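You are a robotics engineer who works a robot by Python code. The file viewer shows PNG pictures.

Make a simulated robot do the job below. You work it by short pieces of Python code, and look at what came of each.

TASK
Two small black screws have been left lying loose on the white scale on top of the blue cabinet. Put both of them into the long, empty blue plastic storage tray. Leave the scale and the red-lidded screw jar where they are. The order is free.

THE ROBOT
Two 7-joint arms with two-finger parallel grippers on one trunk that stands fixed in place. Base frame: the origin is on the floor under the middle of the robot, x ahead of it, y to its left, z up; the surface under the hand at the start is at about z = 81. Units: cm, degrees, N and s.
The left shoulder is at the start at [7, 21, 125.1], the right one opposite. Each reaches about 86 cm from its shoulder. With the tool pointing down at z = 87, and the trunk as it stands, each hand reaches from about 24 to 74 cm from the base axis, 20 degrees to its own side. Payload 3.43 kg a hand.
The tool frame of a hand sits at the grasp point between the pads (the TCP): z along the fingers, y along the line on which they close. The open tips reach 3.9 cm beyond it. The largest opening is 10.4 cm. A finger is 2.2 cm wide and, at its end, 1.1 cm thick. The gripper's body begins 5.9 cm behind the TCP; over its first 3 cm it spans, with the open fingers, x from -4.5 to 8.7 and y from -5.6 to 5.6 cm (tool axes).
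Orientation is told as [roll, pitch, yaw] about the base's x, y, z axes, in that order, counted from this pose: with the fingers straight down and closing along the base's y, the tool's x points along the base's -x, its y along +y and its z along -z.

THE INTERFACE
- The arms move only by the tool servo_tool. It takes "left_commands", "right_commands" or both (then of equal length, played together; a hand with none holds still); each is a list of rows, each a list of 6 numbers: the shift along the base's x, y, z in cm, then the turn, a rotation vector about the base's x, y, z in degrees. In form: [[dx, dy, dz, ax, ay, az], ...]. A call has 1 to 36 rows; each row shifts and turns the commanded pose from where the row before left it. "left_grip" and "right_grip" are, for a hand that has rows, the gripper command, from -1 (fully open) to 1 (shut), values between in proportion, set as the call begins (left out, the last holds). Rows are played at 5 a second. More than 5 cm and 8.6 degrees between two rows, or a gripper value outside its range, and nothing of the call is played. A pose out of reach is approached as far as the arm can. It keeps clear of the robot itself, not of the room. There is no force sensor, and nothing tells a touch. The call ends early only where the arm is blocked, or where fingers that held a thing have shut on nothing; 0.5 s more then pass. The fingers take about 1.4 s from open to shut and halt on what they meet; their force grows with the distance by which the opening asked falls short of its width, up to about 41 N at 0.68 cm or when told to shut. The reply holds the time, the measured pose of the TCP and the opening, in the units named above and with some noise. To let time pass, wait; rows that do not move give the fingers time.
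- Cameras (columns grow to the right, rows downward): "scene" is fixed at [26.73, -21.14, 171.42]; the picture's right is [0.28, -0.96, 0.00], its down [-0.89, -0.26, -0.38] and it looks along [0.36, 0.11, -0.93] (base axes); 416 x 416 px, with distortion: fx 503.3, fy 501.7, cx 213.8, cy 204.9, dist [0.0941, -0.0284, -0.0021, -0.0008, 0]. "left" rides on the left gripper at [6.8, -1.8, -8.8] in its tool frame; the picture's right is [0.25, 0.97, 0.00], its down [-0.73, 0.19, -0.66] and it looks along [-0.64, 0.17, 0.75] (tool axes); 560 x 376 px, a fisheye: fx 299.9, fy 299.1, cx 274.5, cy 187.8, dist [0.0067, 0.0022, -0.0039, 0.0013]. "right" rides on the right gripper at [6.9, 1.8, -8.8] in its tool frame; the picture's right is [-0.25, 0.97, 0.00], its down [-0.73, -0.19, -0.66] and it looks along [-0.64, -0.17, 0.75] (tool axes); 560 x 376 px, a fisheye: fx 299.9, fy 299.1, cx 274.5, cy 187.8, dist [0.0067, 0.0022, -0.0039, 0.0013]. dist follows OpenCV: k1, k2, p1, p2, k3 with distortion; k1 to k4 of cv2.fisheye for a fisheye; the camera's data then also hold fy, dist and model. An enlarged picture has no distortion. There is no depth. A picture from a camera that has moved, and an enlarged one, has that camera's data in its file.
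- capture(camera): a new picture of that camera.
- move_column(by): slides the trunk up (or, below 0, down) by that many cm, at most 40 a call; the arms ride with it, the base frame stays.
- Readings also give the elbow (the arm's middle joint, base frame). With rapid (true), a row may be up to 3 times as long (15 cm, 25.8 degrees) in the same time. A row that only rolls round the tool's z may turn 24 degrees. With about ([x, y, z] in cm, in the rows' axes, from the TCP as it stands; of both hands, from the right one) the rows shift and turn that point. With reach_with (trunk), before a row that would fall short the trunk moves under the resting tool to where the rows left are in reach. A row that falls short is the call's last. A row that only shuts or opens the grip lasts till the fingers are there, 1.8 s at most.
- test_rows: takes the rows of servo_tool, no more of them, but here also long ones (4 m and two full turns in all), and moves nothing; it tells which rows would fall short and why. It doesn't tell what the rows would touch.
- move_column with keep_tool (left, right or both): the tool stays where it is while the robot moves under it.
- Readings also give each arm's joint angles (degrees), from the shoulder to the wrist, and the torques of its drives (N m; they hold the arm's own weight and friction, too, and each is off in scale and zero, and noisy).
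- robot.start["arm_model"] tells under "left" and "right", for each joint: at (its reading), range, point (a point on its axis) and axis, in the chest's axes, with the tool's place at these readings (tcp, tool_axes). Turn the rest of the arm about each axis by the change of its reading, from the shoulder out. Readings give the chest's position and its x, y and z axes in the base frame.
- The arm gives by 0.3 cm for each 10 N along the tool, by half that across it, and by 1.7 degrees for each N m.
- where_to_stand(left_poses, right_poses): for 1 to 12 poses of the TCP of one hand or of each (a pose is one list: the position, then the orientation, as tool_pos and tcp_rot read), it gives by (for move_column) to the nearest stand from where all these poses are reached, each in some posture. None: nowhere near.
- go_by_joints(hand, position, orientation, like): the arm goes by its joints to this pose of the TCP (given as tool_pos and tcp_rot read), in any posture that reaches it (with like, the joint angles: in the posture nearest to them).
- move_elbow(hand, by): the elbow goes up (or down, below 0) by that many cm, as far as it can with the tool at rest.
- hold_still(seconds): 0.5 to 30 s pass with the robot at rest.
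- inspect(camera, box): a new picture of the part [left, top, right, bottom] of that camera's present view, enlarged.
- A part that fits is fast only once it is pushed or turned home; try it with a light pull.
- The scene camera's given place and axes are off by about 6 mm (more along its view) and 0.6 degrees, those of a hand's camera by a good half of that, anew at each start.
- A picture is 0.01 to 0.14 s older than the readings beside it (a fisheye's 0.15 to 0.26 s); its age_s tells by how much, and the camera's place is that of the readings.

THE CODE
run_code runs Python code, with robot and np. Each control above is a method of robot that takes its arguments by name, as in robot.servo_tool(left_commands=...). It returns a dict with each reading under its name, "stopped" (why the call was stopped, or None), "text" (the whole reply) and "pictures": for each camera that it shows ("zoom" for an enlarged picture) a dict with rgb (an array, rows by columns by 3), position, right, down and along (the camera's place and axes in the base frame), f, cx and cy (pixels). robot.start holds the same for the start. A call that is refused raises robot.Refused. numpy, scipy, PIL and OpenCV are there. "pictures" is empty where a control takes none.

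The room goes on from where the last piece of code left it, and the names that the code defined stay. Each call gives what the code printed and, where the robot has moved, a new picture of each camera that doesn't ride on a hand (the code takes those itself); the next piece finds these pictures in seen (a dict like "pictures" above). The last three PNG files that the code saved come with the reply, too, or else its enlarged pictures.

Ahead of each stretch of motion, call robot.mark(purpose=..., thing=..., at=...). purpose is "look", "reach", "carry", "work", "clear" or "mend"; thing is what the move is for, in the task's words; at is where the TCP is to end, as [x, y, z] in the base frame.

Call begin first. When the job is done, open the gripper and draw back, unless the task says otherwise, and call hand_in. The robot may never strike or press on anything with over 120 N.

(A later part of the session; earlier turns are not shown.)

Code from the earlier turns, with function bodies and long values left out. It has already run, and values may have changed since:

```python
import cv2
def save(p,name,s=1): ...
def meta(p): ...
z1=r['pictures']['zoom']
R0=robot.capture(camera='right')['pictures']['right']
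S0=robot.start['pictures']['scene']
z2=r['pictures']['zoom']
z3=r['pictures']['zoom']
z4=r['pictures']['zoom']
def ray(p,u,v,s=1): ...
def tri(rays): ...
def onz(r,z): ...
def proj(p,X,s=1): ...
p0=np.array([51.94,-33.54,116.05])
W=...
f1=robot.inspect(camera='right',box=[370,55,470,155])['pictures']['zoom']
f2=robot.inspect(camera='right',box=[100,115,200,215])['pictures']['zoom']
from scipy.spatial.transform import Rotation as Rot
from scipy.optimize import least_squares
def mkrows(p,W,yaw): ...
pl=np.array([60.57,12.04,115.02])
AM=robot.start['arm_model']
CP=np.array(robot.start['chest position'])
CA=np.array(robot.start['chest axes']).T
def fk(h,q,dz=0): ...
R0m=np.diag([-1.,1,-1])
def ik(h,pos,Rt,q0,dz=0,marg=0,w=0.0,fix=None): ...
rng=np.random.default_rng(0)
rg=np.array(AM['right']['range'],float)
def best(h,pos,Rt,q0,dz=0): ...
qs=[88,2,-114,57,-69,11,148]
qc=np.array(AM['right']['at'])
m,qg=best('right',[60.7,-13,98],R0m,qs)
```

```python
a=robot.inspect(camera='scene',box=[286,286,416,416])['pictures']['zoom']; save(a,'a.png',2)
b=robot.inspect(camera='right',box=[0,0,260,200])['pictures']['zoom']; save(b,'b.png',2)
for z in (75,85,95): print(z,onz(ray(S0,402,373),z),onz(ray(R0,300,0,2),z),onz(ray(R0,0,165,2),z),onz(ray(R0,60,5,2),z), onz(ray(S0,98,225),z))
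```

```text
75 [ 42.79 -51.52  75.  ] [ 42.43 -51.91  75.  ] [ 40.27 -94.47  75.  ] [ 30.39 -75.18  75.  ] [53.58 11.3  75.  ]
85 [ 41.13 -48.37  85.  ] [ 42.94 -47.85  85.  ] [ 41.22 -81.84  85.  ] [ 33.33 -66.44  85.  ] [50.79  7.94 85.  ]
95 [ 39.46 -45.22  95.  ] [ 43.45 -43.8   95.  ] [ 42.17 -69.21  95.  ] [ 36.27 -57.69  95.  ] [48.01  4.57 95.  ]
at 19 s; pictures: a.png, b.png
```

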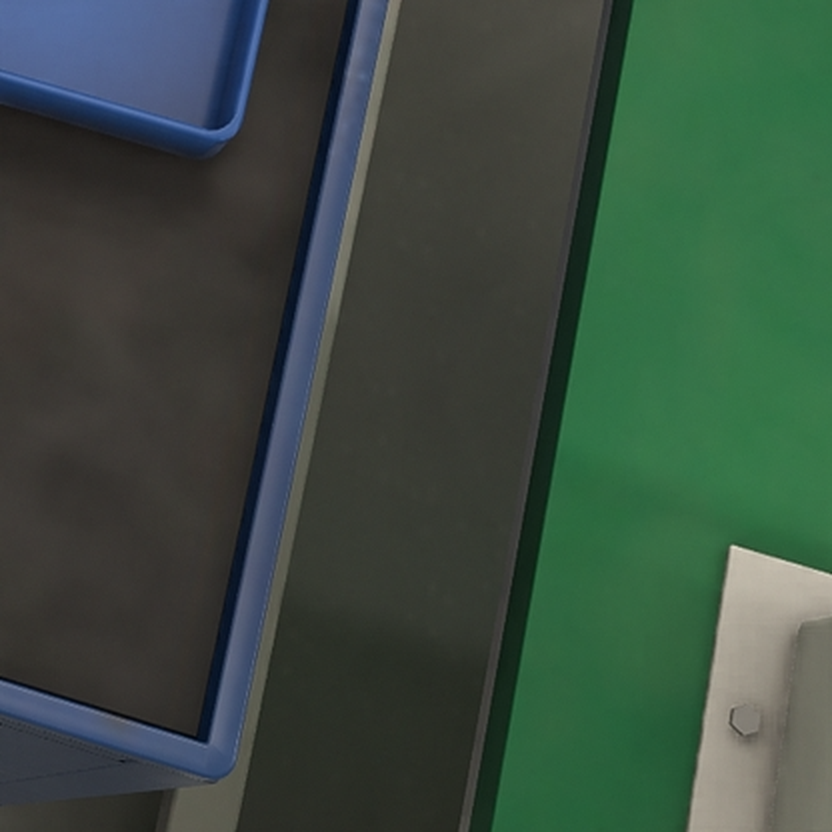

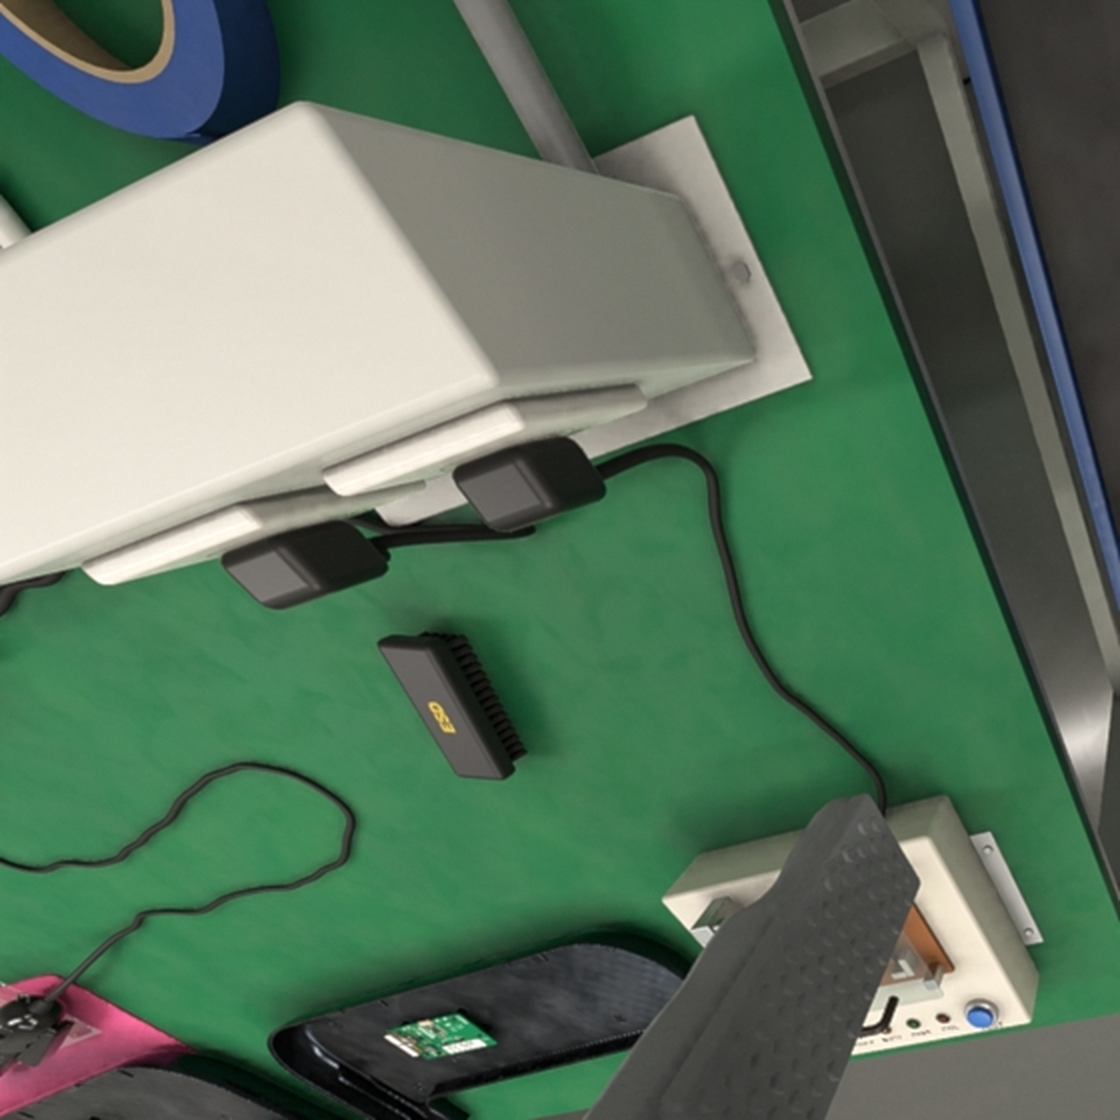

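```python
print(tri([ray(a,731,545,2),ray(b,811,378,2)]))
print(onz(ray(b,752,360,2),75))
for z in (88,90,92,94,96,98): print(onz(ray(b,497,385,2),z))
for goal in ([60.7,-12,104],[60.7,-12,110],[60,-22,108],[58,-28,112]):
    m,qg=best('right',goal,R0m,qs); print(goal,m,qg.round(1))
    P=np.array([fk('right',qc+(qg-qc)*t)[0] for t in np.linspace(0,1,21)])
    print(P.min(0).round(1),P.max(0).round(1))
```

```text
(array([ 42.66, -50.62,  76.  ]), [0.39, 0.39])
[ 41.01 -53.26  75.  ]
[ 40.09 -58.18  88.  ]
[ 40.36 -56.74  90.  ]
[ 40.62 -55.3   92.  ]
[ 40.89 -53.86  94.  ]
[ 41.16 -52.41  96.  ]
[ 41.42 -50.97  98.  ]
[60.7, -12, 104] 18 [ 111.9    8.7 -126.8   69.   -66.    31.8  150. ]
[ 38.1 -56.5  90. ] [ 60.7 -11.6 118.4]
[60.7, -12, 110] 15 [ 118.3    7.2 -128.5   67.1  -69.    38.9  147.6]
[ 38.4 -56.1  92.9] [ 60.7 -11.5 118.8]
[60, -22, 108] 15 [ 118.    20.  -129.9   73.5  -69.    33.3  140.4]
[ 37.2 -57.   92.8] [ 60.  -20.6 119.1]
[58, -28, 112] 12 [ 124.8   26.6 -133.3   76.8  -72.    35.6  134.1]
[ 36.5 -57.   95.4] [ 58.  -25.6 119.5]
at 19 s; pictures: none, as the robot has not moved
```

```python
robot.mark(purpose='reach',thing='first small black screw on the scale',at=[60.7,-11.7,87.7])
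try:
    r=robot.go_by_joints(hand='right',position=[60.7,-11.7,104],orientation=[0,0,0],like=[111.9,8.5,-126.8,69,-66,31.8,150])
    print(r['text'])
except robot.Refused as e: print('refused',e)
```

```text
clock: 25.1
left_tool_pos: [60.67, 12.16, 115.02]
left_tcp_rot: [0.0, 0.1, 0.0]
left_gripper_width: 10.41
left_joint angles: [119.4, 7.1, -119.2, 60.2, -84.0, 37.2, 137.5]
left_joint torques: [18.04, 1.93, 3.46, -2.64, 0.03, -0.04, -0.12]
left_elbow: [38.82, 22.64, 141.52]
right_tool_pos: [60.64, -11.72, 103.93]
right_tcp_rot: [-0.2, 0.0, 0.0]
right_gripper_width: 10.39
right_joint angles: [110.8, 9.8, -122.3, 69.8, -70.0, 28.5, 149.3]
right_joint torques: [22.71, 0.65, 5.55, -3.2, -0.25, 0.0, 0.06]
right_elbow: [40.66, -24.57, 136.02]
trunk travel left (down, up): [-74.6, 19.4]
chest position: [0.76, 0.03, 125.07]
chest axes: [[1.0, 0.0, -0.0051], [0.0, 1.0, 0.0001], [0.0051, -0.0001, 1.0]]
at 25 s; pictures: scene
```

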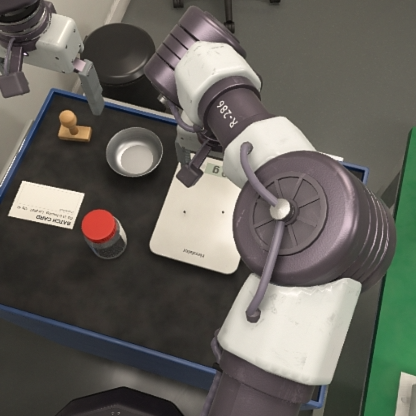

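```python
def zoomat(X,half=45,cam='right',name=None):
    c=robot.capture(camera=cam)['pictures'][cam]
    u,v=proj(c,X); H,Wd=c['rgb'].shape[:2]
    l=int(np.clip(u-half,0,Wd-2*half)); t=int(np.clip(v-half,0,H-2*half))
    rr=robot.inspect(camera=cam,box=[l,t,l+2*half,t+2*half]); z=rr['pictures']['zoom']
    if name: save(z,name,2)
    return c,z,rr
c1,v1,rr=zoomat([62,-9,84],65,name='v1.png'); save(c1,'c1.png',2); print(rr['text']); print(meta(v1))
```

```text
3.35 times; it has an f, cx and cy of its own
{'position': array([ 53.8 ,  -9.8 , 112.79]), 'right': array([ 0.2516,  0.9678, -0.0019]), 'down': array([ 0.7307, -0.1887,  0.6561]), 'along': array([ 0.6346, -0.1664, -0.7547]), 'f': 1006.0, 'cx': 158.7, 'cy': 757.1, 'age_s': 0.189}
at 28 s; pictures: v1.png, c1.png
```

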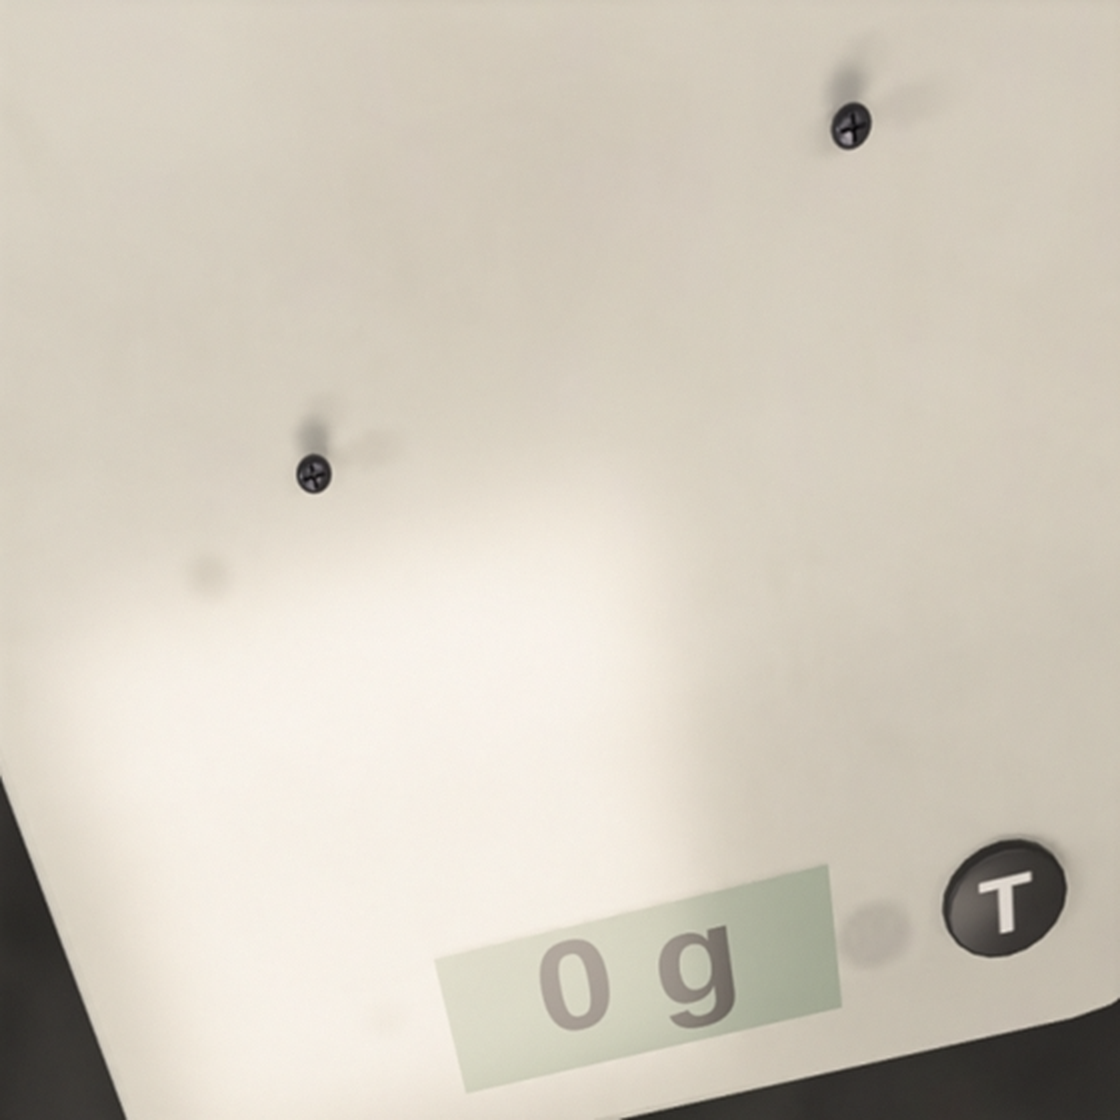

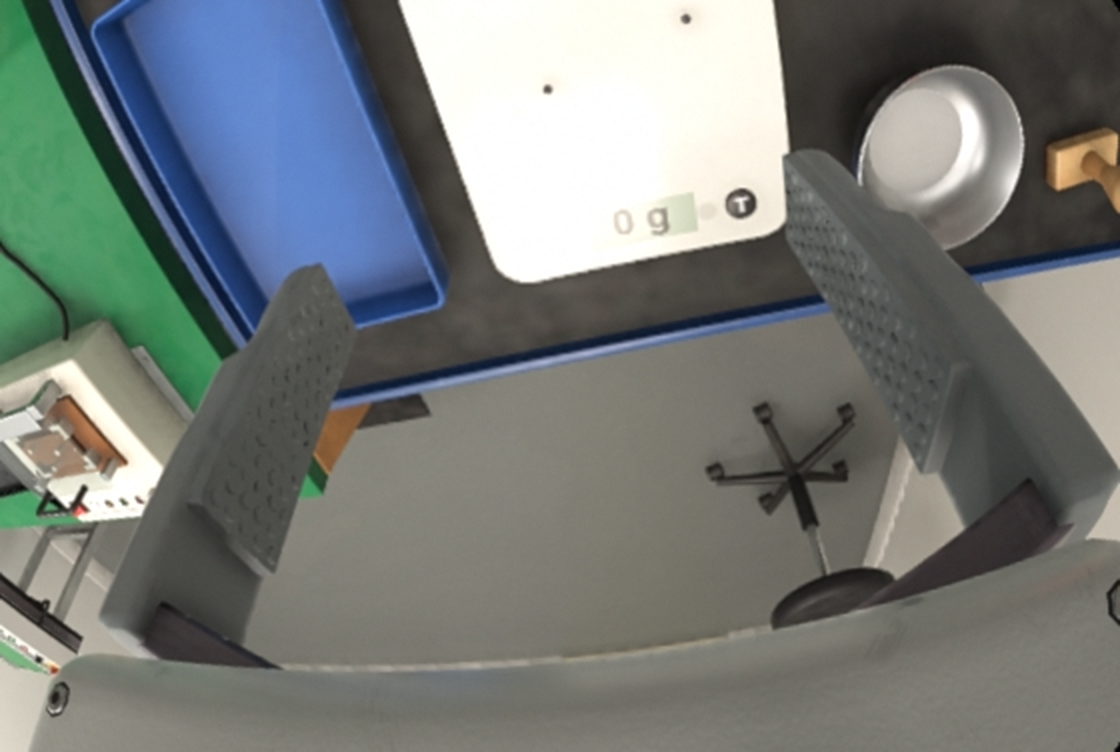

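```python
obs={'A':[(z3,678,509),(v1,852,126)],'B':[(z3,236,738),(v1,313.5,474)],'D':[(z3,478,1017),(v1,828,864)],'St':[(z3,118,809),(v1,208,574)],'T':[(z3,602,1043),(v1,1006,901)]}
for k,o in obs.items(): print(k,tri([ray(p,u,v,2) for p,u,v in o]))
# finger corners: intersect with planes y=+-5.195 rel. to the tool at start
Rs=Rot.from_euler('xyz',[0,0.2,0],degrees=True).as_matrix()
def ony(r,y,tcp,Rr=np.eye(3)):
    o,d=r; o=Rr.T@(o-tcp); d=Rr.T@d
    return (o+d*(y-o[1])/d[1]).round(2)
for n,p,u,v,y in [('L near',f1,224,402,5.195),('L far',f1,215,772,5.195),('R near',f2,720,258,-5.195),('R far',f2,921,597,-5.195)]:
    print(n,ony(ray(p,u,v,2),y,p0,Rs))
```

```text
A (array([58.53, -4.55, 84.01]), [0.04, 0.04])
B (array([ 60.53, -11.66,  84.07]), [0.01, 0.01])
D (array([67.92, -5.53, 83.28]), [0.03, 0.03])
St (array([ 61.53, -13.43,  83.46]), [0.02, 0.02])
T (array([69.09, -2.99, 83.48]), [0.02, 0.02])
L near [-2.28  5.2  -2.16]
L far [-0.32  5.2  -2.19]
R near [-1.78 -5.2  -3.36]
R far [ 0.39 -5.2  -3.35]
at 28 s; pictures: none, as the robot has not moved
```

```python
cmd=np.array([60.7,-11.7,104.])
def G(w): return float(1-2*w/10.4)
def smooth(d,n):
    t=np.linspace(0,1,n+1); s=t*t*(3-2*t) if n>2 else t
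    return [[float(x) for x in np.array(d)*k]+[0,0,0] for k in np.diff(s)]
def show(r): print({k:r[k] for k in ('stopped','clock','right_tool_pos','right_tcp_rot','right_gripper_width','right_joint angles','right_joint torques','chest position')})
def go(p,n,grip=None):
    global cmd
    kw={} if grip is None else {'right_grip':grip}
    r=robot.servo_tool(right_commands=smooth(np.array(p)-cmd,n),**kw); cmd=np.array(p,float); show(r); return r
r2=go([60.7,-11.7,92],8,G(2.0))
c2,v2,rr=zoomat([60.7,-11.7,86],65,name='v2.png'); save(c2,'c2.png',2); print(meta(v2))
_,v2b,_=zoomat([68,-7,83.5],65,name='v2b.png')
```

```text
{'stopped': None, 'clock': 32.5, 'right_tool_pos': [60.47, -11.57, 92.01], 'right_tcp_rot': [0.0, -0.1, 0.0], 'right_gripper_width': 1.99, 'right_joint angles': [97.3, 9.6, -122.6, 66.3, -63.2, 18.5, 149.2], 'right_joint torques': [22.33, -0.09, 5.92, -1.91, -0.08, -0.14, 0.06], 'chest position': [0.78, 0.03, 125.07]}
{'position': array([ 53.68,  -9.78, 100.85]), 'right': array([2.540e-01, 9.672e-01, 9.000e-04]), 'down': array([ 0.7281, -0.1919,  0.658 ]), 'along': array([ 0.6366, -0.1665, -0.753 ]), 'f': 1156.3, 'cx': 290.9, 'cy': 613.0, 'age_s': 0.195}
at 33 s; pictures: scene, v2.png, c2.png, v2b.png
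```

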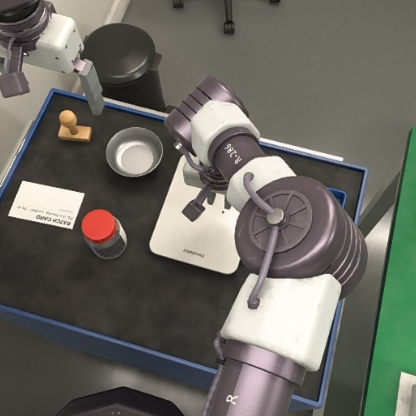

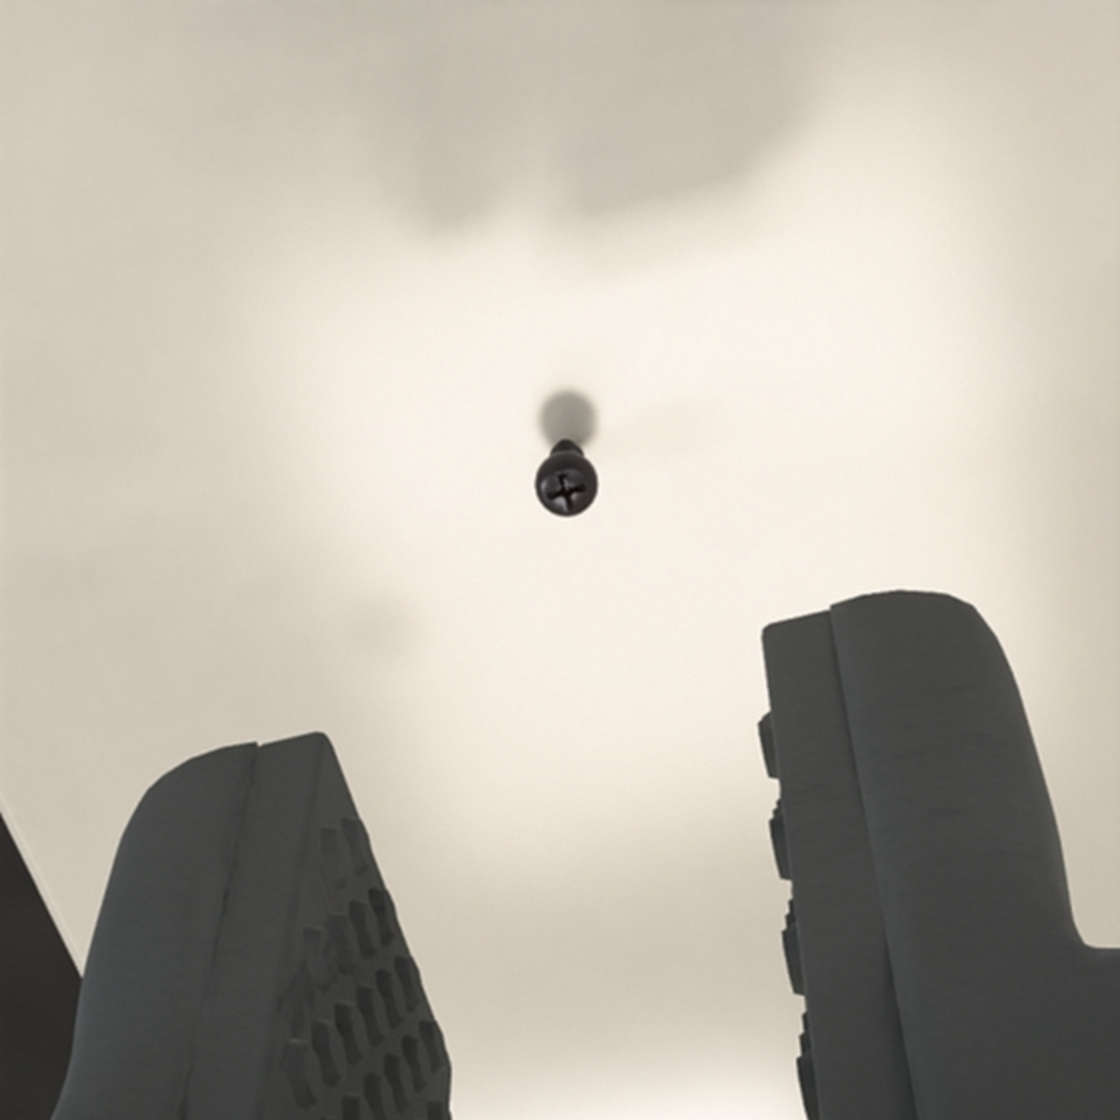

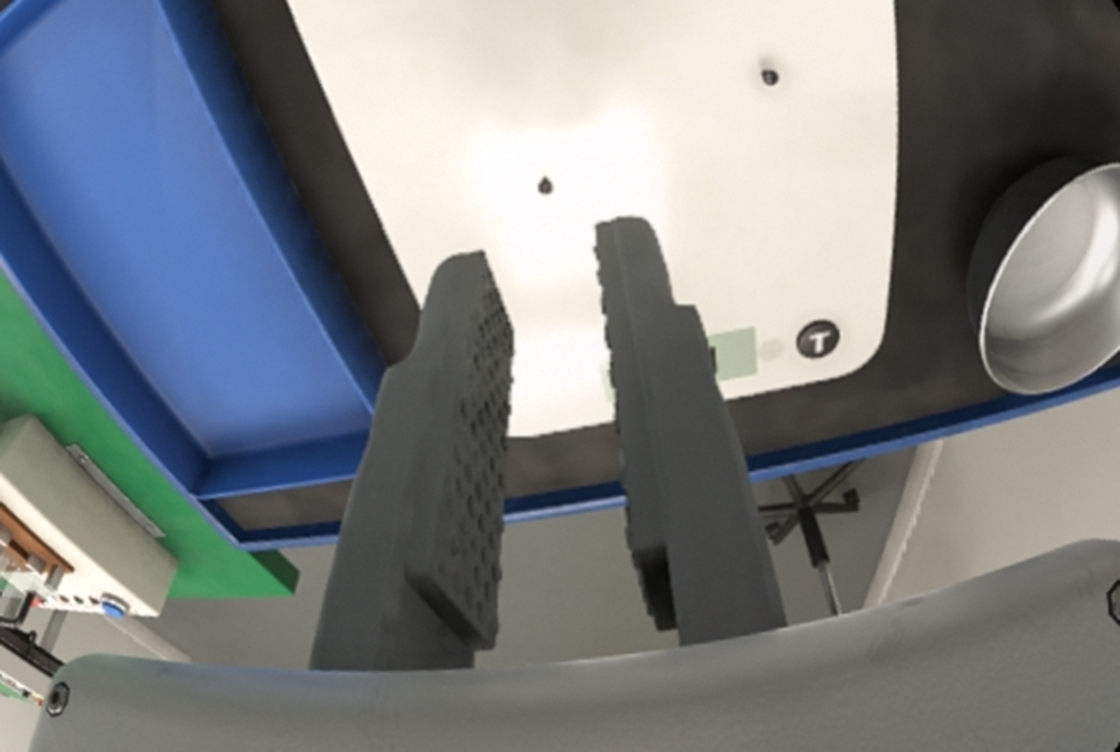

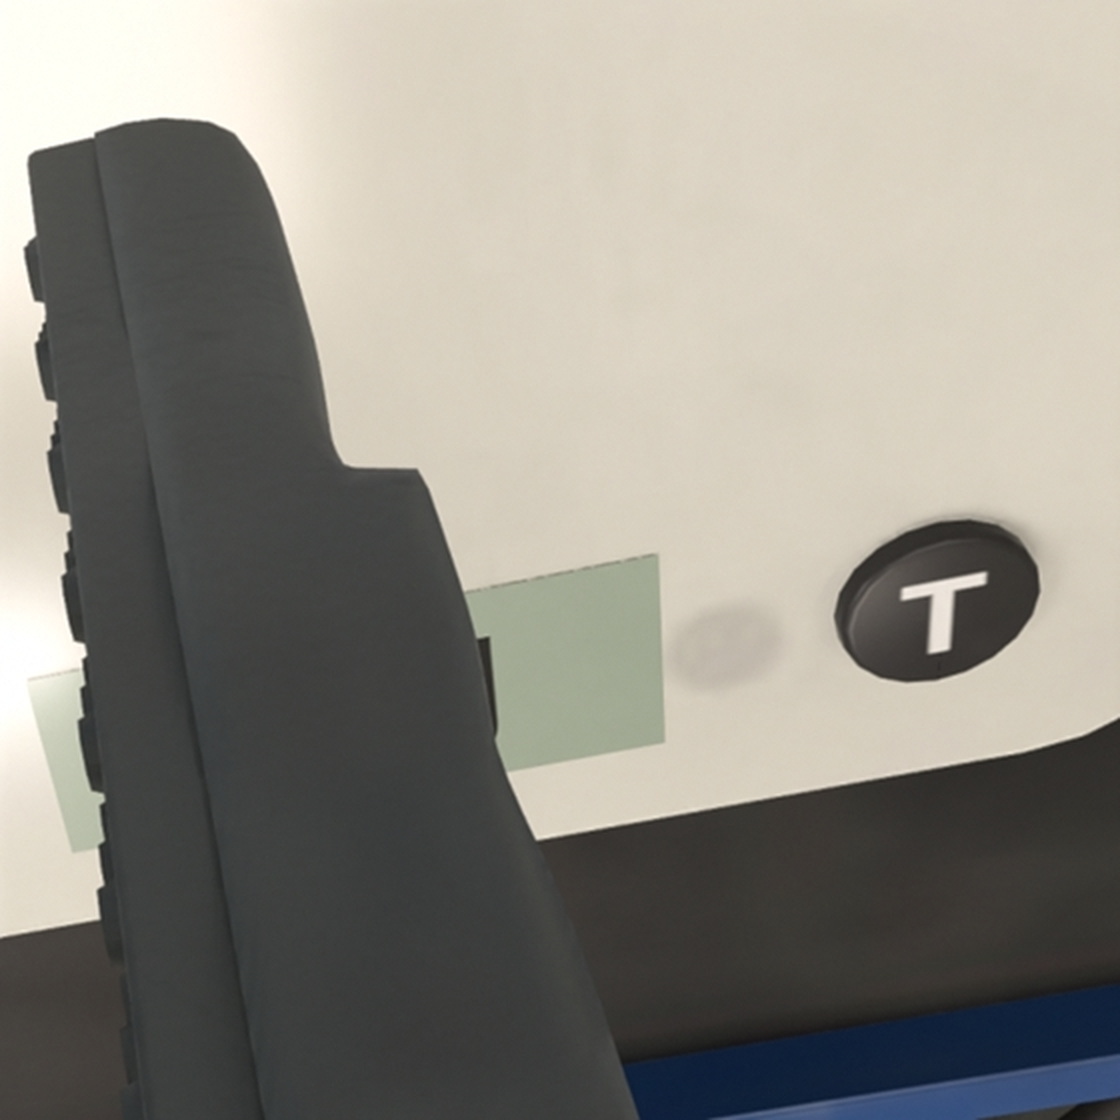

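```python
_,v2c,_=zoomat([58.5,-4.6,84],40,name='v2c.png')
def dark(p,box=None,thr=90):
    g=p['rgb'].astype(float).mean(2); m=(g<thr).astype(np.uint8)
    n,lab,st,cen=cv2.connectedComponentsWithStats(m)
    return [((cen[i]*2+.5).round(1),st[i]) for i in range(1,n) if st[i][4]>30]
print(dark(v2c),dark(v2))
t2=np.array(r2['right_tool_pos'])
for n,p,u,v,y in [('L near',v2,761,626,1.0),('R near',v2,326,730,-1.0),('R far',v2,451,1068,-1.0)]:
    print(n,ony(ray(p,u,v,2),y,t2), onz(ray(p,u,v,2),t2[2]-3.9)-t2)
print(tri([ray(z3,236,738,2),ray(v1,313.5,475,2),ray(v2,566,490,2)]))
print(tri([ray(z3,478,1017,2),ray(v1,828,864,2),ray(v2b,658,553,2)]))
```

```text
[(array([513. , 624.3]), array([ 231,  291,   49,   47, 1561], dtype=int32))] [(array([566.3, 479.3]), array([268, 220,  30,  38, 774], dtype=int32)), (array([927.1, 877.3]), array([  380,   296,   180,   264, 36521], dtype=int32)), (array([223.2, 962.8]), array([    0,   367,   225,   193, 32010], dtype=int32))]
L near [ 2.01  1.   -8.56] [-0.35  1.21 -3.9 ]
R near [-1.36 -1.   -1.89] [-0.35 -1.52 -3.9 ]
R far [ 0.88 -1.   -1.85] [ 2.34 -1.53 -3.9 ]
(array([ 60.55, -11.7 ,  84.2 ]), [0.06, 0.06, 0.1])
(array([67.83, -5.64, 83.58]), [0.07, 0.1, 0.11])
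at 33 s; pictures: v2c.png
```

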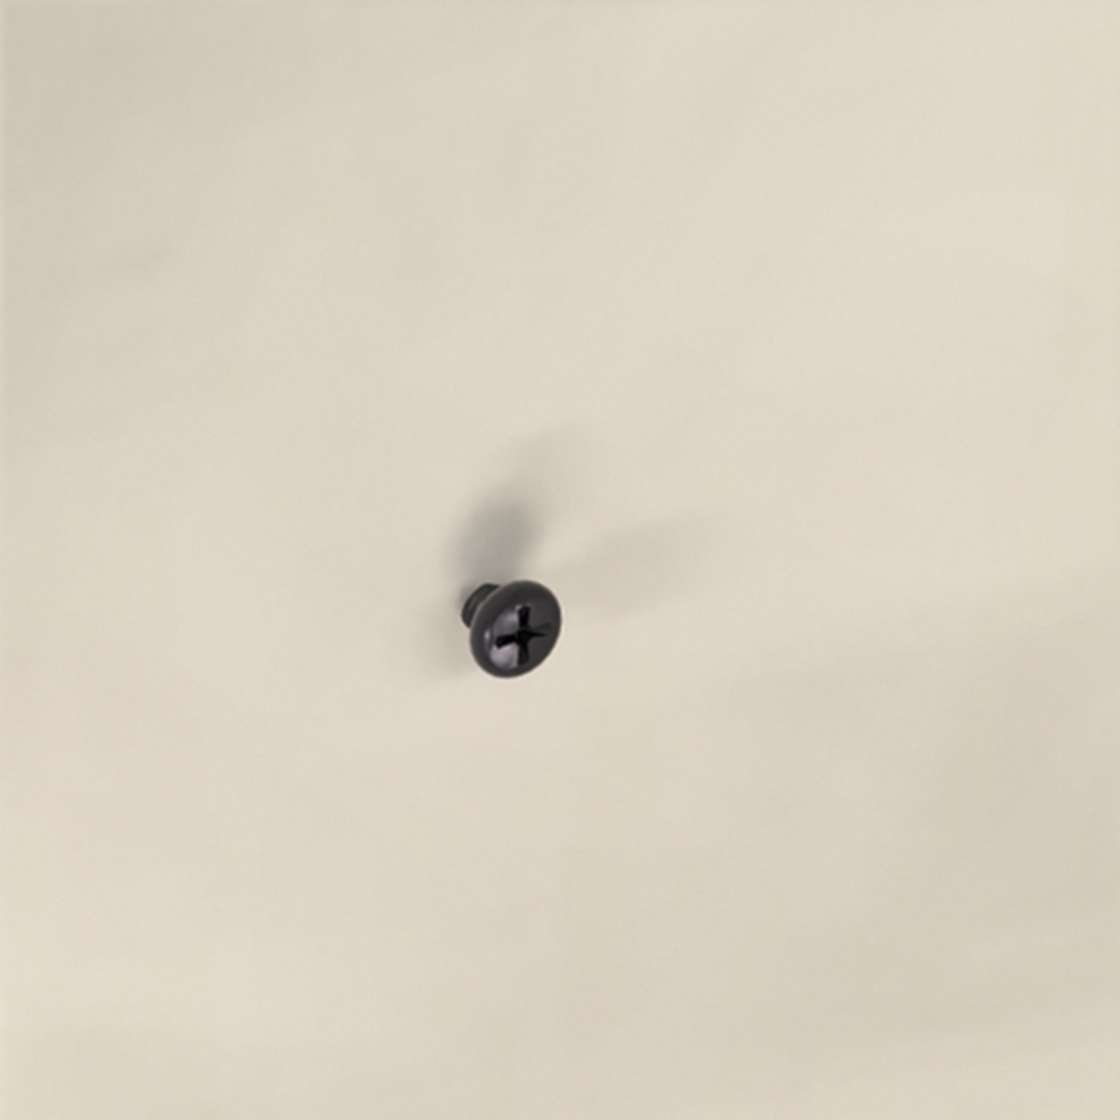

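```python
_,s2,_=zoomat([60.5,-12.5,86],30,cam='scene',name='s2.png')
_,l2,_=zoomat([60.5,-11.7,87],45,cam='left',name='l2.png')
g2=robot.inspect(camera='right',box=[160,90,400,350])['pictures']['zoom']; save(g2,'g2.png',2)
```

```text
at 33 s; pictures: s2.png, l2.png, g2.png
```

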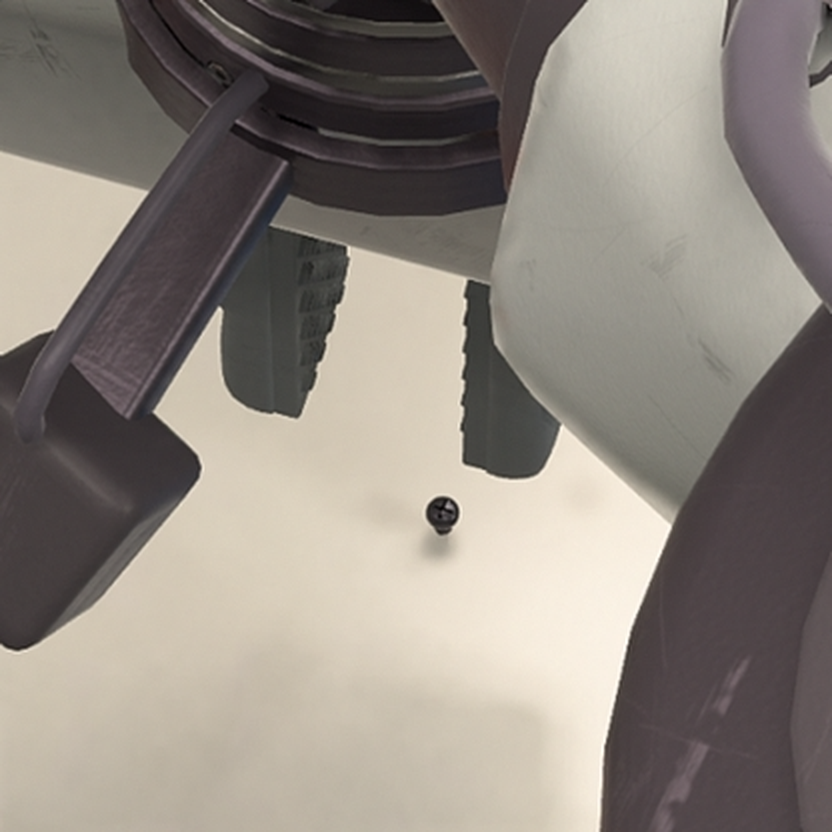

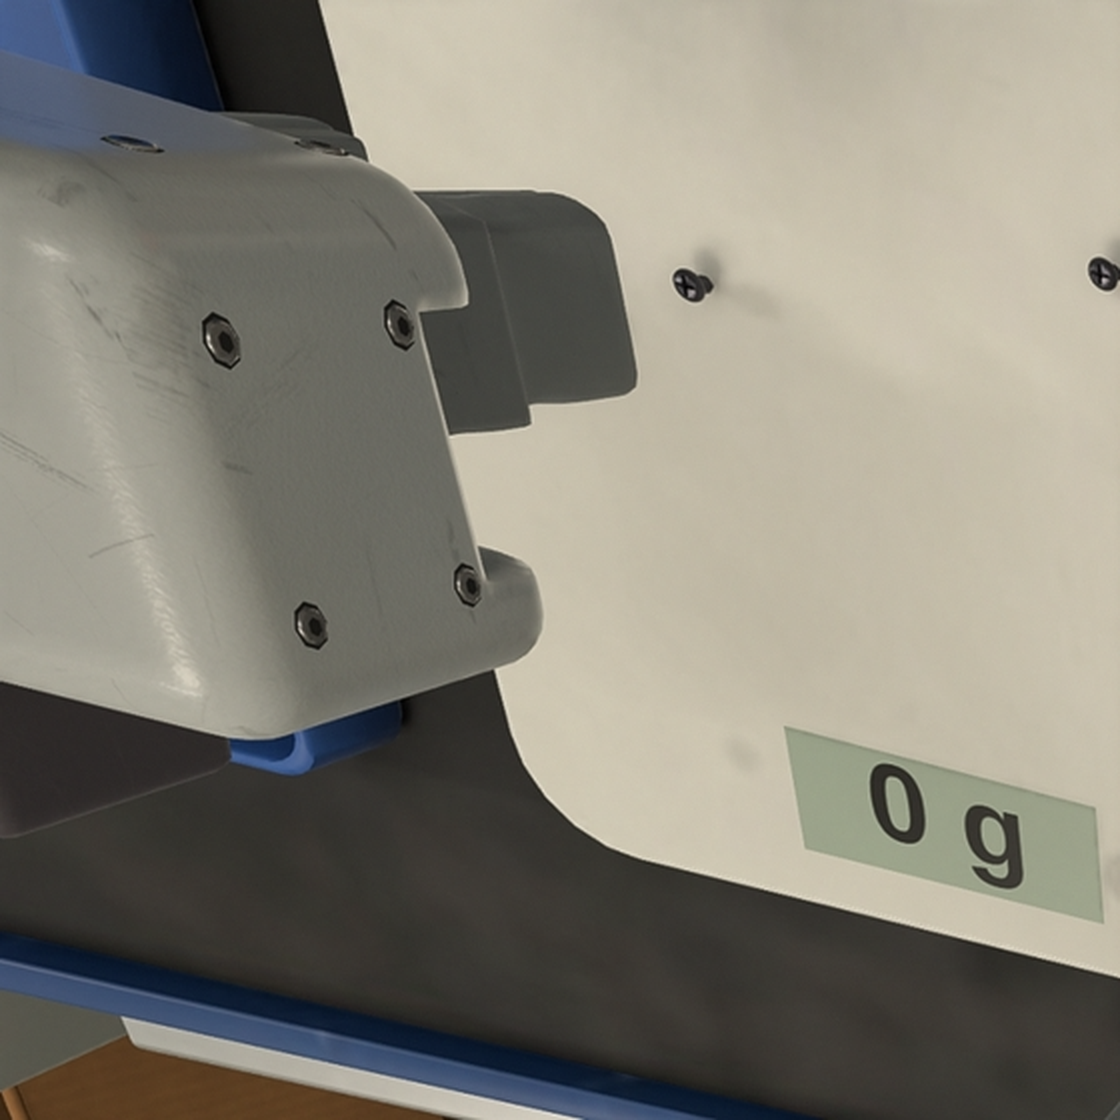

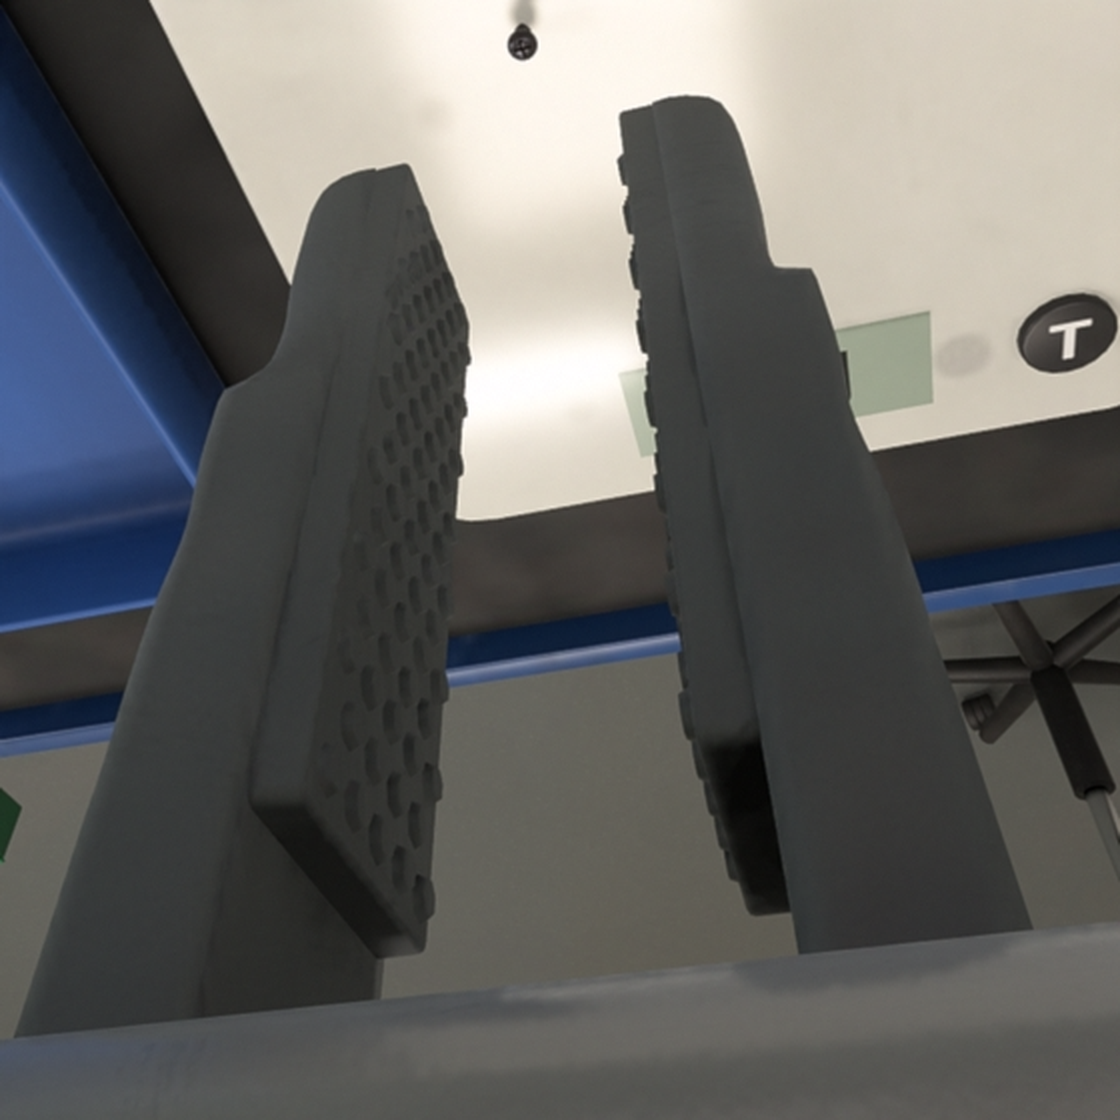

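```python
lf1=robot.inspect(camera='left',box=[110,60,200,150])['pictures']['zoom']; save(lf1,'lf1.png',2)
lf2=robot.inspect(camera='left',box=[340,115,430,205])['pictures']['zoom']; save(lf2,'lf2.png',2)
for p in (lf1,lf2,l2,v2,v2b,v2c,g2): print(p['position'],p['along'])
```

```text
[ 53.6   10.15 123.69] [ 0.6354  0.1659 -0.7542]
[ 53.6   10.15 123.69] [ 0.6354  0.1659 -0.7542]
[ 53.6   10.15 123.69] [ 0.6354  0.1659 -0.7542]
[ 53.68  -9.78 100.85] [ 0.6366 -0.1665 -0.753 ]
[ 53.69  -9.79 100.86] [ 0.6368 -0.1663 -0.7529]
[ 53.69  -9.79 100.86] [ 0.6368 -0.1663 -0.7529]
[ 53.69  -9.79 100.86] [ 0.6368 -0.1663 -0.7529]
at 33 s; pictures: lf1.png, lf2.png
```

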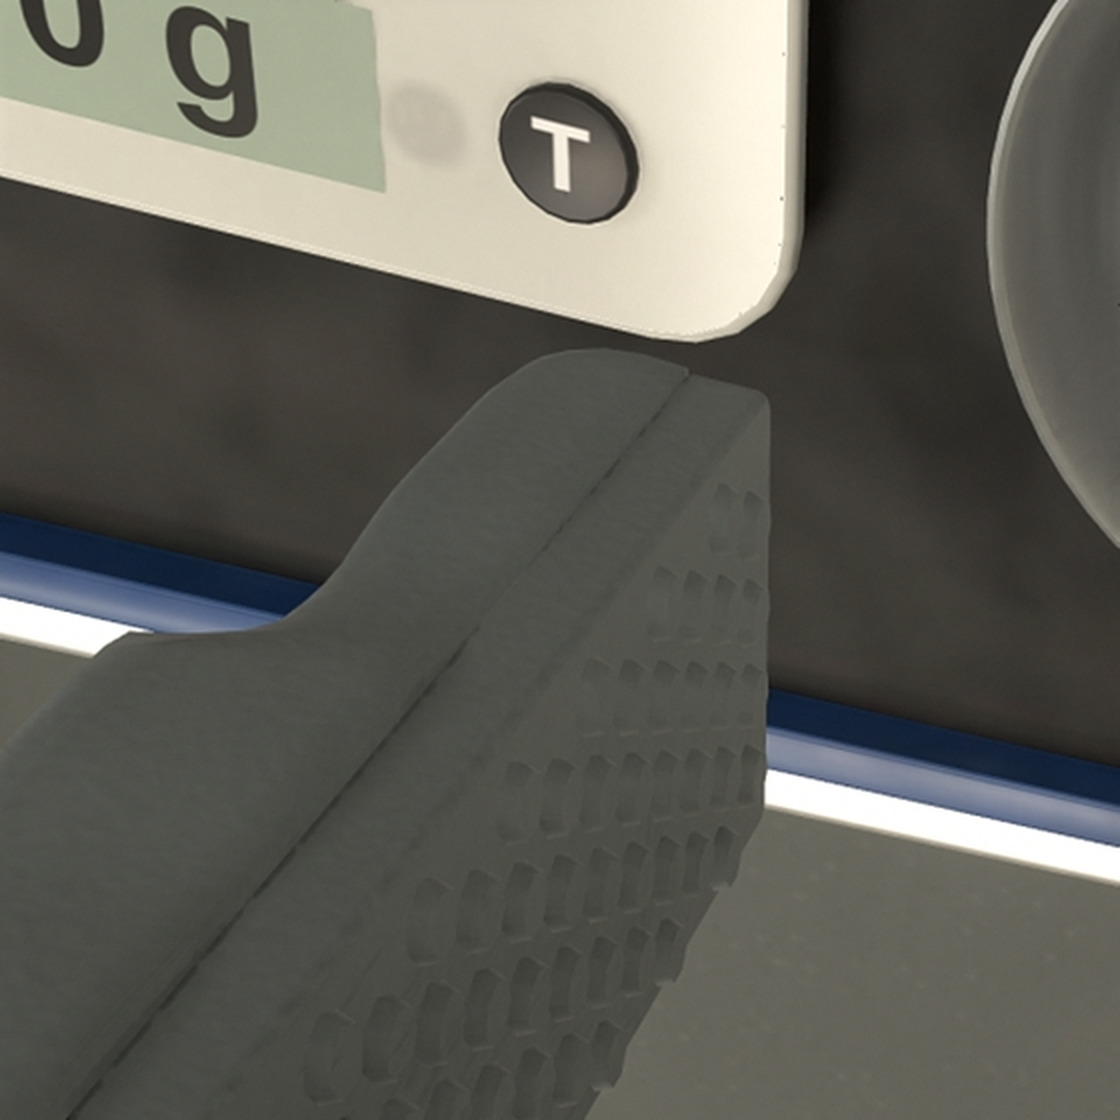

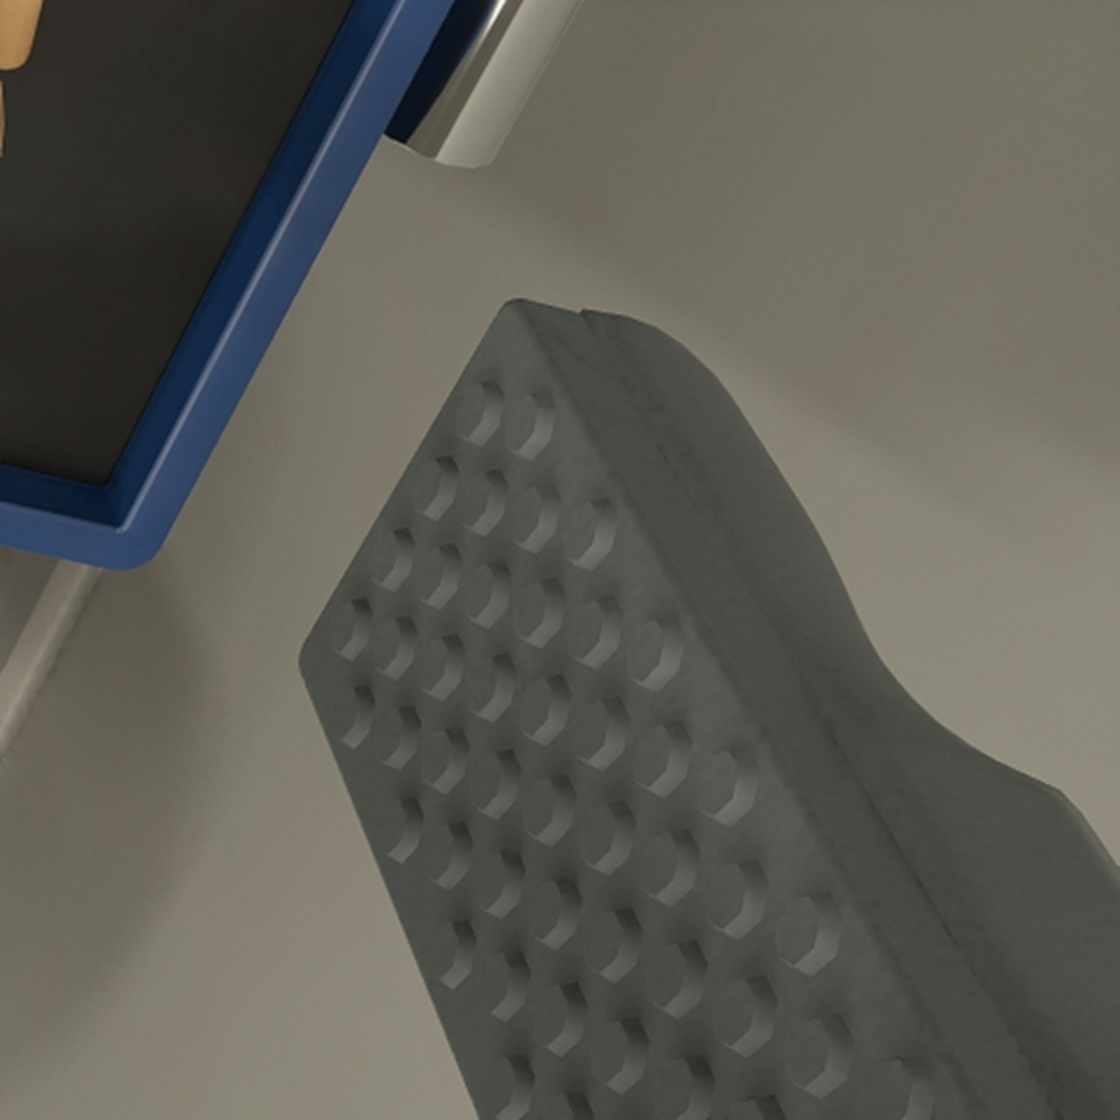

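```python
def nomcam(side):
    s=1 if side=='right' else -1
    az=np.radians(14.68)*s; el=np.arcsin(0.7542)
    al=np.array([np.cos(el)*np.cos(az),-np.cos(el)*np.sin(az),-np.sin(el)]); ri=np.array([np.sin(az),np.cos(az),0]); dn=np.cross(al,ri)
    return np.array([-6.85,1.8*s,8.8]),np.c_[ri,dn,al]
def camR(p): 
    U,_,Vt=np.linalg.svd(np.c_[p['right'],p['down'],p['along']]); return U@Vt
# observations: (camera, station, picture, name,u,v,scale)
O=[]
def add(cam,stn,p,d,s=2):
    for k,(u,v) in d.items(): O.append((cam,stn,p,k,u,v,s))
add('scene','S',z2,{'A':(162,384),'B':(661,388),'St':(793,372)})
add('scene','S',z1,{'D':(189,72),'D2':(198,39),'D3':(283,97),'D4':(292,63)},1)
add('right','R0',z3,{'A':(679,509),'B':(236,738),'D':(478,1017),'St':(118,809),'T':(602,1043)})
add('left','L0',z4,{'A':(759,252),'B':(370,262),'D':(753,754),'D2':(761,862),'D3':(460,677),'D4':(480,791),'St':(299,297),'T':(868,840)})
add('right','R1',v1,{'A':(852,127),'B':(313.5,476),'D':(828,864),'D2':(842,1006),'D3':(435,959),'D4':(466,1093),'St':(208,574),'T':(1007,903)})
add('right','R2',v2,{'B':(566,491),'St':(380,627),'f:R2:L:n':(761,626),'f:R2:R:n':(326,730),'f:R2:R:f':(451,1068)})
add('right','R2',v2b,{'D':(658,553),'D2':(665,741),'D3':(27,679),'D4':(73,853),'T':(941,615)})
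add('right','R2',v2c,{'A':(523,635)})
add('scene','S',s2,{'B':(443,510),'f:R2:L:n':(300,418),'f:R2:R:n':(462,463)})
add('left','L1',l2,{'B':(685,285),'D':(1096,807),'D2':(1103,923),'D3':(784,726),'D4':(806,848)})
add('right','R0',f1,{'f:R0:L:n':(224,402),'f:R0:L:f':(215,772)})
add('right','R0',f2,{'f:R0:R:n':(720,258),'f:R0:R:f':(921,597)})
add('left','L1',lf1,{'f:L1:R:n':(770,394),'f:L1:R:f':(764,812)})
add('left','L1',lf2,{'f:L1:L:n':(509,294),'f:L1:L:f':(296,660)})
WID={'R0':10.39,'L1':10.41,'R2':1.99}
def bundle(verbose=True):
    stn={}
    for o in O: stn.setdefault(o[1],(o[0],o[2]))
    sl=[s for s in stn if s!='S']; names=sorted({o[3] for o in O if not o[3].startswith('f:')})
    cams=['scene','left','right']
    x0=np.r_[np.zeros(18),np.zeros(6*len(sl)),[1.1,0.07,3.9,0.19,0.0],np.concatenate([tri([ray(o[2],o[4],o[5],o[6]) for o in O if o[3]==n])[0] for n in names])]
    i0=18+6*len(sl)
    def tool(x,s):
        cam,p=stn[s]; c,Rn=nomcam(cam); e=x[18+6*sl.index(s):][:6]
        Rt=camR(p)@Rn.T; t=p['position']-Rt@c
        return t+e[:3],Rot.from_rotvec(np.radians(e[3:])).as_matrix()@Rt
    def camp(x,s):
        cam,p=stn[s]; e=x[6*cams.index(cam):][:6]; dR=Rot.from_rotvec(np.radians(e[3:])).as_matrix()
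        if cam=='scene': R=camR(p); return p['position']+R@e[:3],R@dR
        t,Rt=tool(x,s); c,Rn=nomcam(cam); return t+Rt@(c+Rn@e[:3]),Rt@Rn@dR
    def point(x,n):
        if n.startswith('f:'):
            _,s,sd,nf=n.split(':'); hw,e,zo,k,xo=x[i0:i0+5]; w=WID[s]; t,Rt=tool(x,s)
            return t+Rt@np.array([xo+{'n':-hw,'f':hw,'c':0}[nf],{'L':1,'R':-1,'C':0}[sd]*(w/2+e),-(zo-k*(10.4-w))])
        return x[i0+5+3*names.index(n):][:3]
    def f(x):
        res=[]; C={s:camp(x,s) for s in stn}
        for cam,s,p,n,u,v,sc in O:
            c,R=C[s]; d=R.T@(point(x,n)-c)
            sg=6 if n=='St' else (3 if n.startswith('f:') or n=='T' else 1.5)
            if sc==1: sg=0.8
            res+=[((p['cx']+p['f']*d[0]/d[2]+.5)*sc-.5-u)/sg,((p['cy']+p['f']*d[1]/d[2]+.5)*sc-.5-v)/sg]
        res+=list(x[:6]/[.6,.6,1.5,.6,.6,.6])+list(x[6:12]/[.35,.35,.8,.35,.35,.35])+list(x[12:18]/[.35,.35,.8,.35,.35,.35])
        res+=list(x[18:i0]/np.tile([.07,.07,.07,.1,.1,.1],len(sl)))
        res+=[(x[i0]-1.1)/.05,(x[i0+1]-.06)/.1,(x[i0+2]-3.9)/.1,x[i0+4]/.05]
        zs=[point(x,n)[2] for n in ('D','D2','D3','D4','St')]; res+=[(z-np.mean(zs))/.03 for z in zs]
        res+=[(point(x,'A')[2]-point(x,'B')[2])/.02]
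        return np.array(res)
    s=least_squares(f,x0); x=s.x; cov=np.linalg.inv(s.jac.T@s.jac)
    if verbose:
        print('cost',round(2*s.cost,1),'n',len(s.fun)-len(x))
        for i,c in enumerate(cams): print(c,x[6*i:6*i+6].round(2))
        for i,c in enumerate(sl): print(c,x[18+6*i:24+6*i].round(2),tool(x,c)[0].round(2))
        print('finger',x[i0:i0+5].round(3))
        for n in names: print(n,point(x,n).round(2))
        for i,o in enumerate(O):
            if np.abs(s.fun[2*i:2*i+2]).max()>2: print('res',o[1],o[3],s.fun[2*i:2*i+2].round(1))
    def rel(a,b):
        g=lambda x:point(x,a)-point(x,b)
        J=np.array([(g(x+1e-4*e)-g(x))/1e-4 for e in np.eye(len(x))]).T
        return g(x).round(2),np.sqrt(np.diag(J@cov@J.T)).round(2)
    return dict(x=x,rel=rel,point=lambda n:point(x,n),camp=lambda s:camp(x,s),tool=lambda s:tool(x,s))
BA=bundle(); print(BA['rel']('B','f:R2:C:c'),BA['rel']('St','f:R2:C:c'))
```

```text
cost 35.6 n 91
scene [ 0.13 -0.09 -0.22  0.57 -0.5   0.13]
left [-0.17 -0.08  0.16 -0.17  0.25  0.01]
right [-0.08 -0.12  1.21 -0.1   0.05  0.02]
R0 [0.02 0.06 0.02 0.07 0.01 0.04] [ 51.84 -33.52 115.83]
L0 [-0.02  0.03 -0.01  0.02  0.03 -0.  ] [ 60.53  11.87 114.93]
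R1 [ 0.   -0.08  0.01 -0.07 -0.01 -0.11] [ 60.64 -11.68 103.99]
R2 [-0.04 -0.04 -0.03 -0.01 -0.01  0.06] [ 60.51 -11.62  92.03]
L1 [ 0.04  0.03  0.01  0.02 -0.05  0.03] [ 60.49  11.97 114.9 ]
finger [ 1.070e+00  9.000e-02  3.876e+00  1.870e-01 -2.000e-03]
A [59.15 -4.99 83.57]
B [ 61.15 -11.98  83.56]
D [68.36 -5.99 82.89]
D2 [70.72 -5.99 82.91]
D3 [ 68.36 -11.97  82.88]
D4 [ 70.74 -11.98  82.9 ]
St [ 62.15 -13.74  82.9 ]
T [69.5  -3.51 83.18]
(array([ 0.64, -0.36, -6.16]), array([0.03, 0.02, 0.07])) (array([ 1.64, -2.12, -6.83]), array([0.05, 0.04, 0.08]))
at 33 s; pictures: none, as the robot has not moved
```

```python
robot.mark(purpose='reach',thing='first small black screw on the scale',at=[61.15,-11.98,85.15])
r3=go(cmd+[0.62,-0.35,-5.5],6,G(1.35))
c3,v3,rr=zoomat([60.7,-11.7,84.8],55,name='v3.png'); print(meta(v3))
_,s3,_=zoomat([60.5,-12.7,85],30,cam='scene',name='s3.png')
_,v3b,_=zoomat([68,-5,83.5],65,name='v3b.png')
```

```text
{'stopped': None, 'clock': 34.7, 'right_tool_pos': [61.21, -12.02, 86.54], 'right_tcp_rot': [0.1, 0.0, 0.0], 'right_gripper_width': 1.36, 'right_joint angles': [88.9, 7.7, -120.5, 56.1, -63.0, 15.3, 142.4], 'right_joint torques': [23.07, -0.26, 4.85, -1.73, -0.1, -0.1, 0.13], 'chest position': [0.67, 0.02, 125.23]}
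{'position': array([ 54.44, -10.4 ,  95.37]), 'right': array([0.2531, 0.9674, 0.0015]), 'down': array([ 0.7285, -0.1916,  0.6577]), 'along': array([ 0.6365, -0.1654, -0.7533]), 'f': 1435.8, 'cx': 241.0, 'cy': 548.9, 'age_s': 0.212}
at 36 s; pictures: scene, v3.png, s3.png, v3b.png
```

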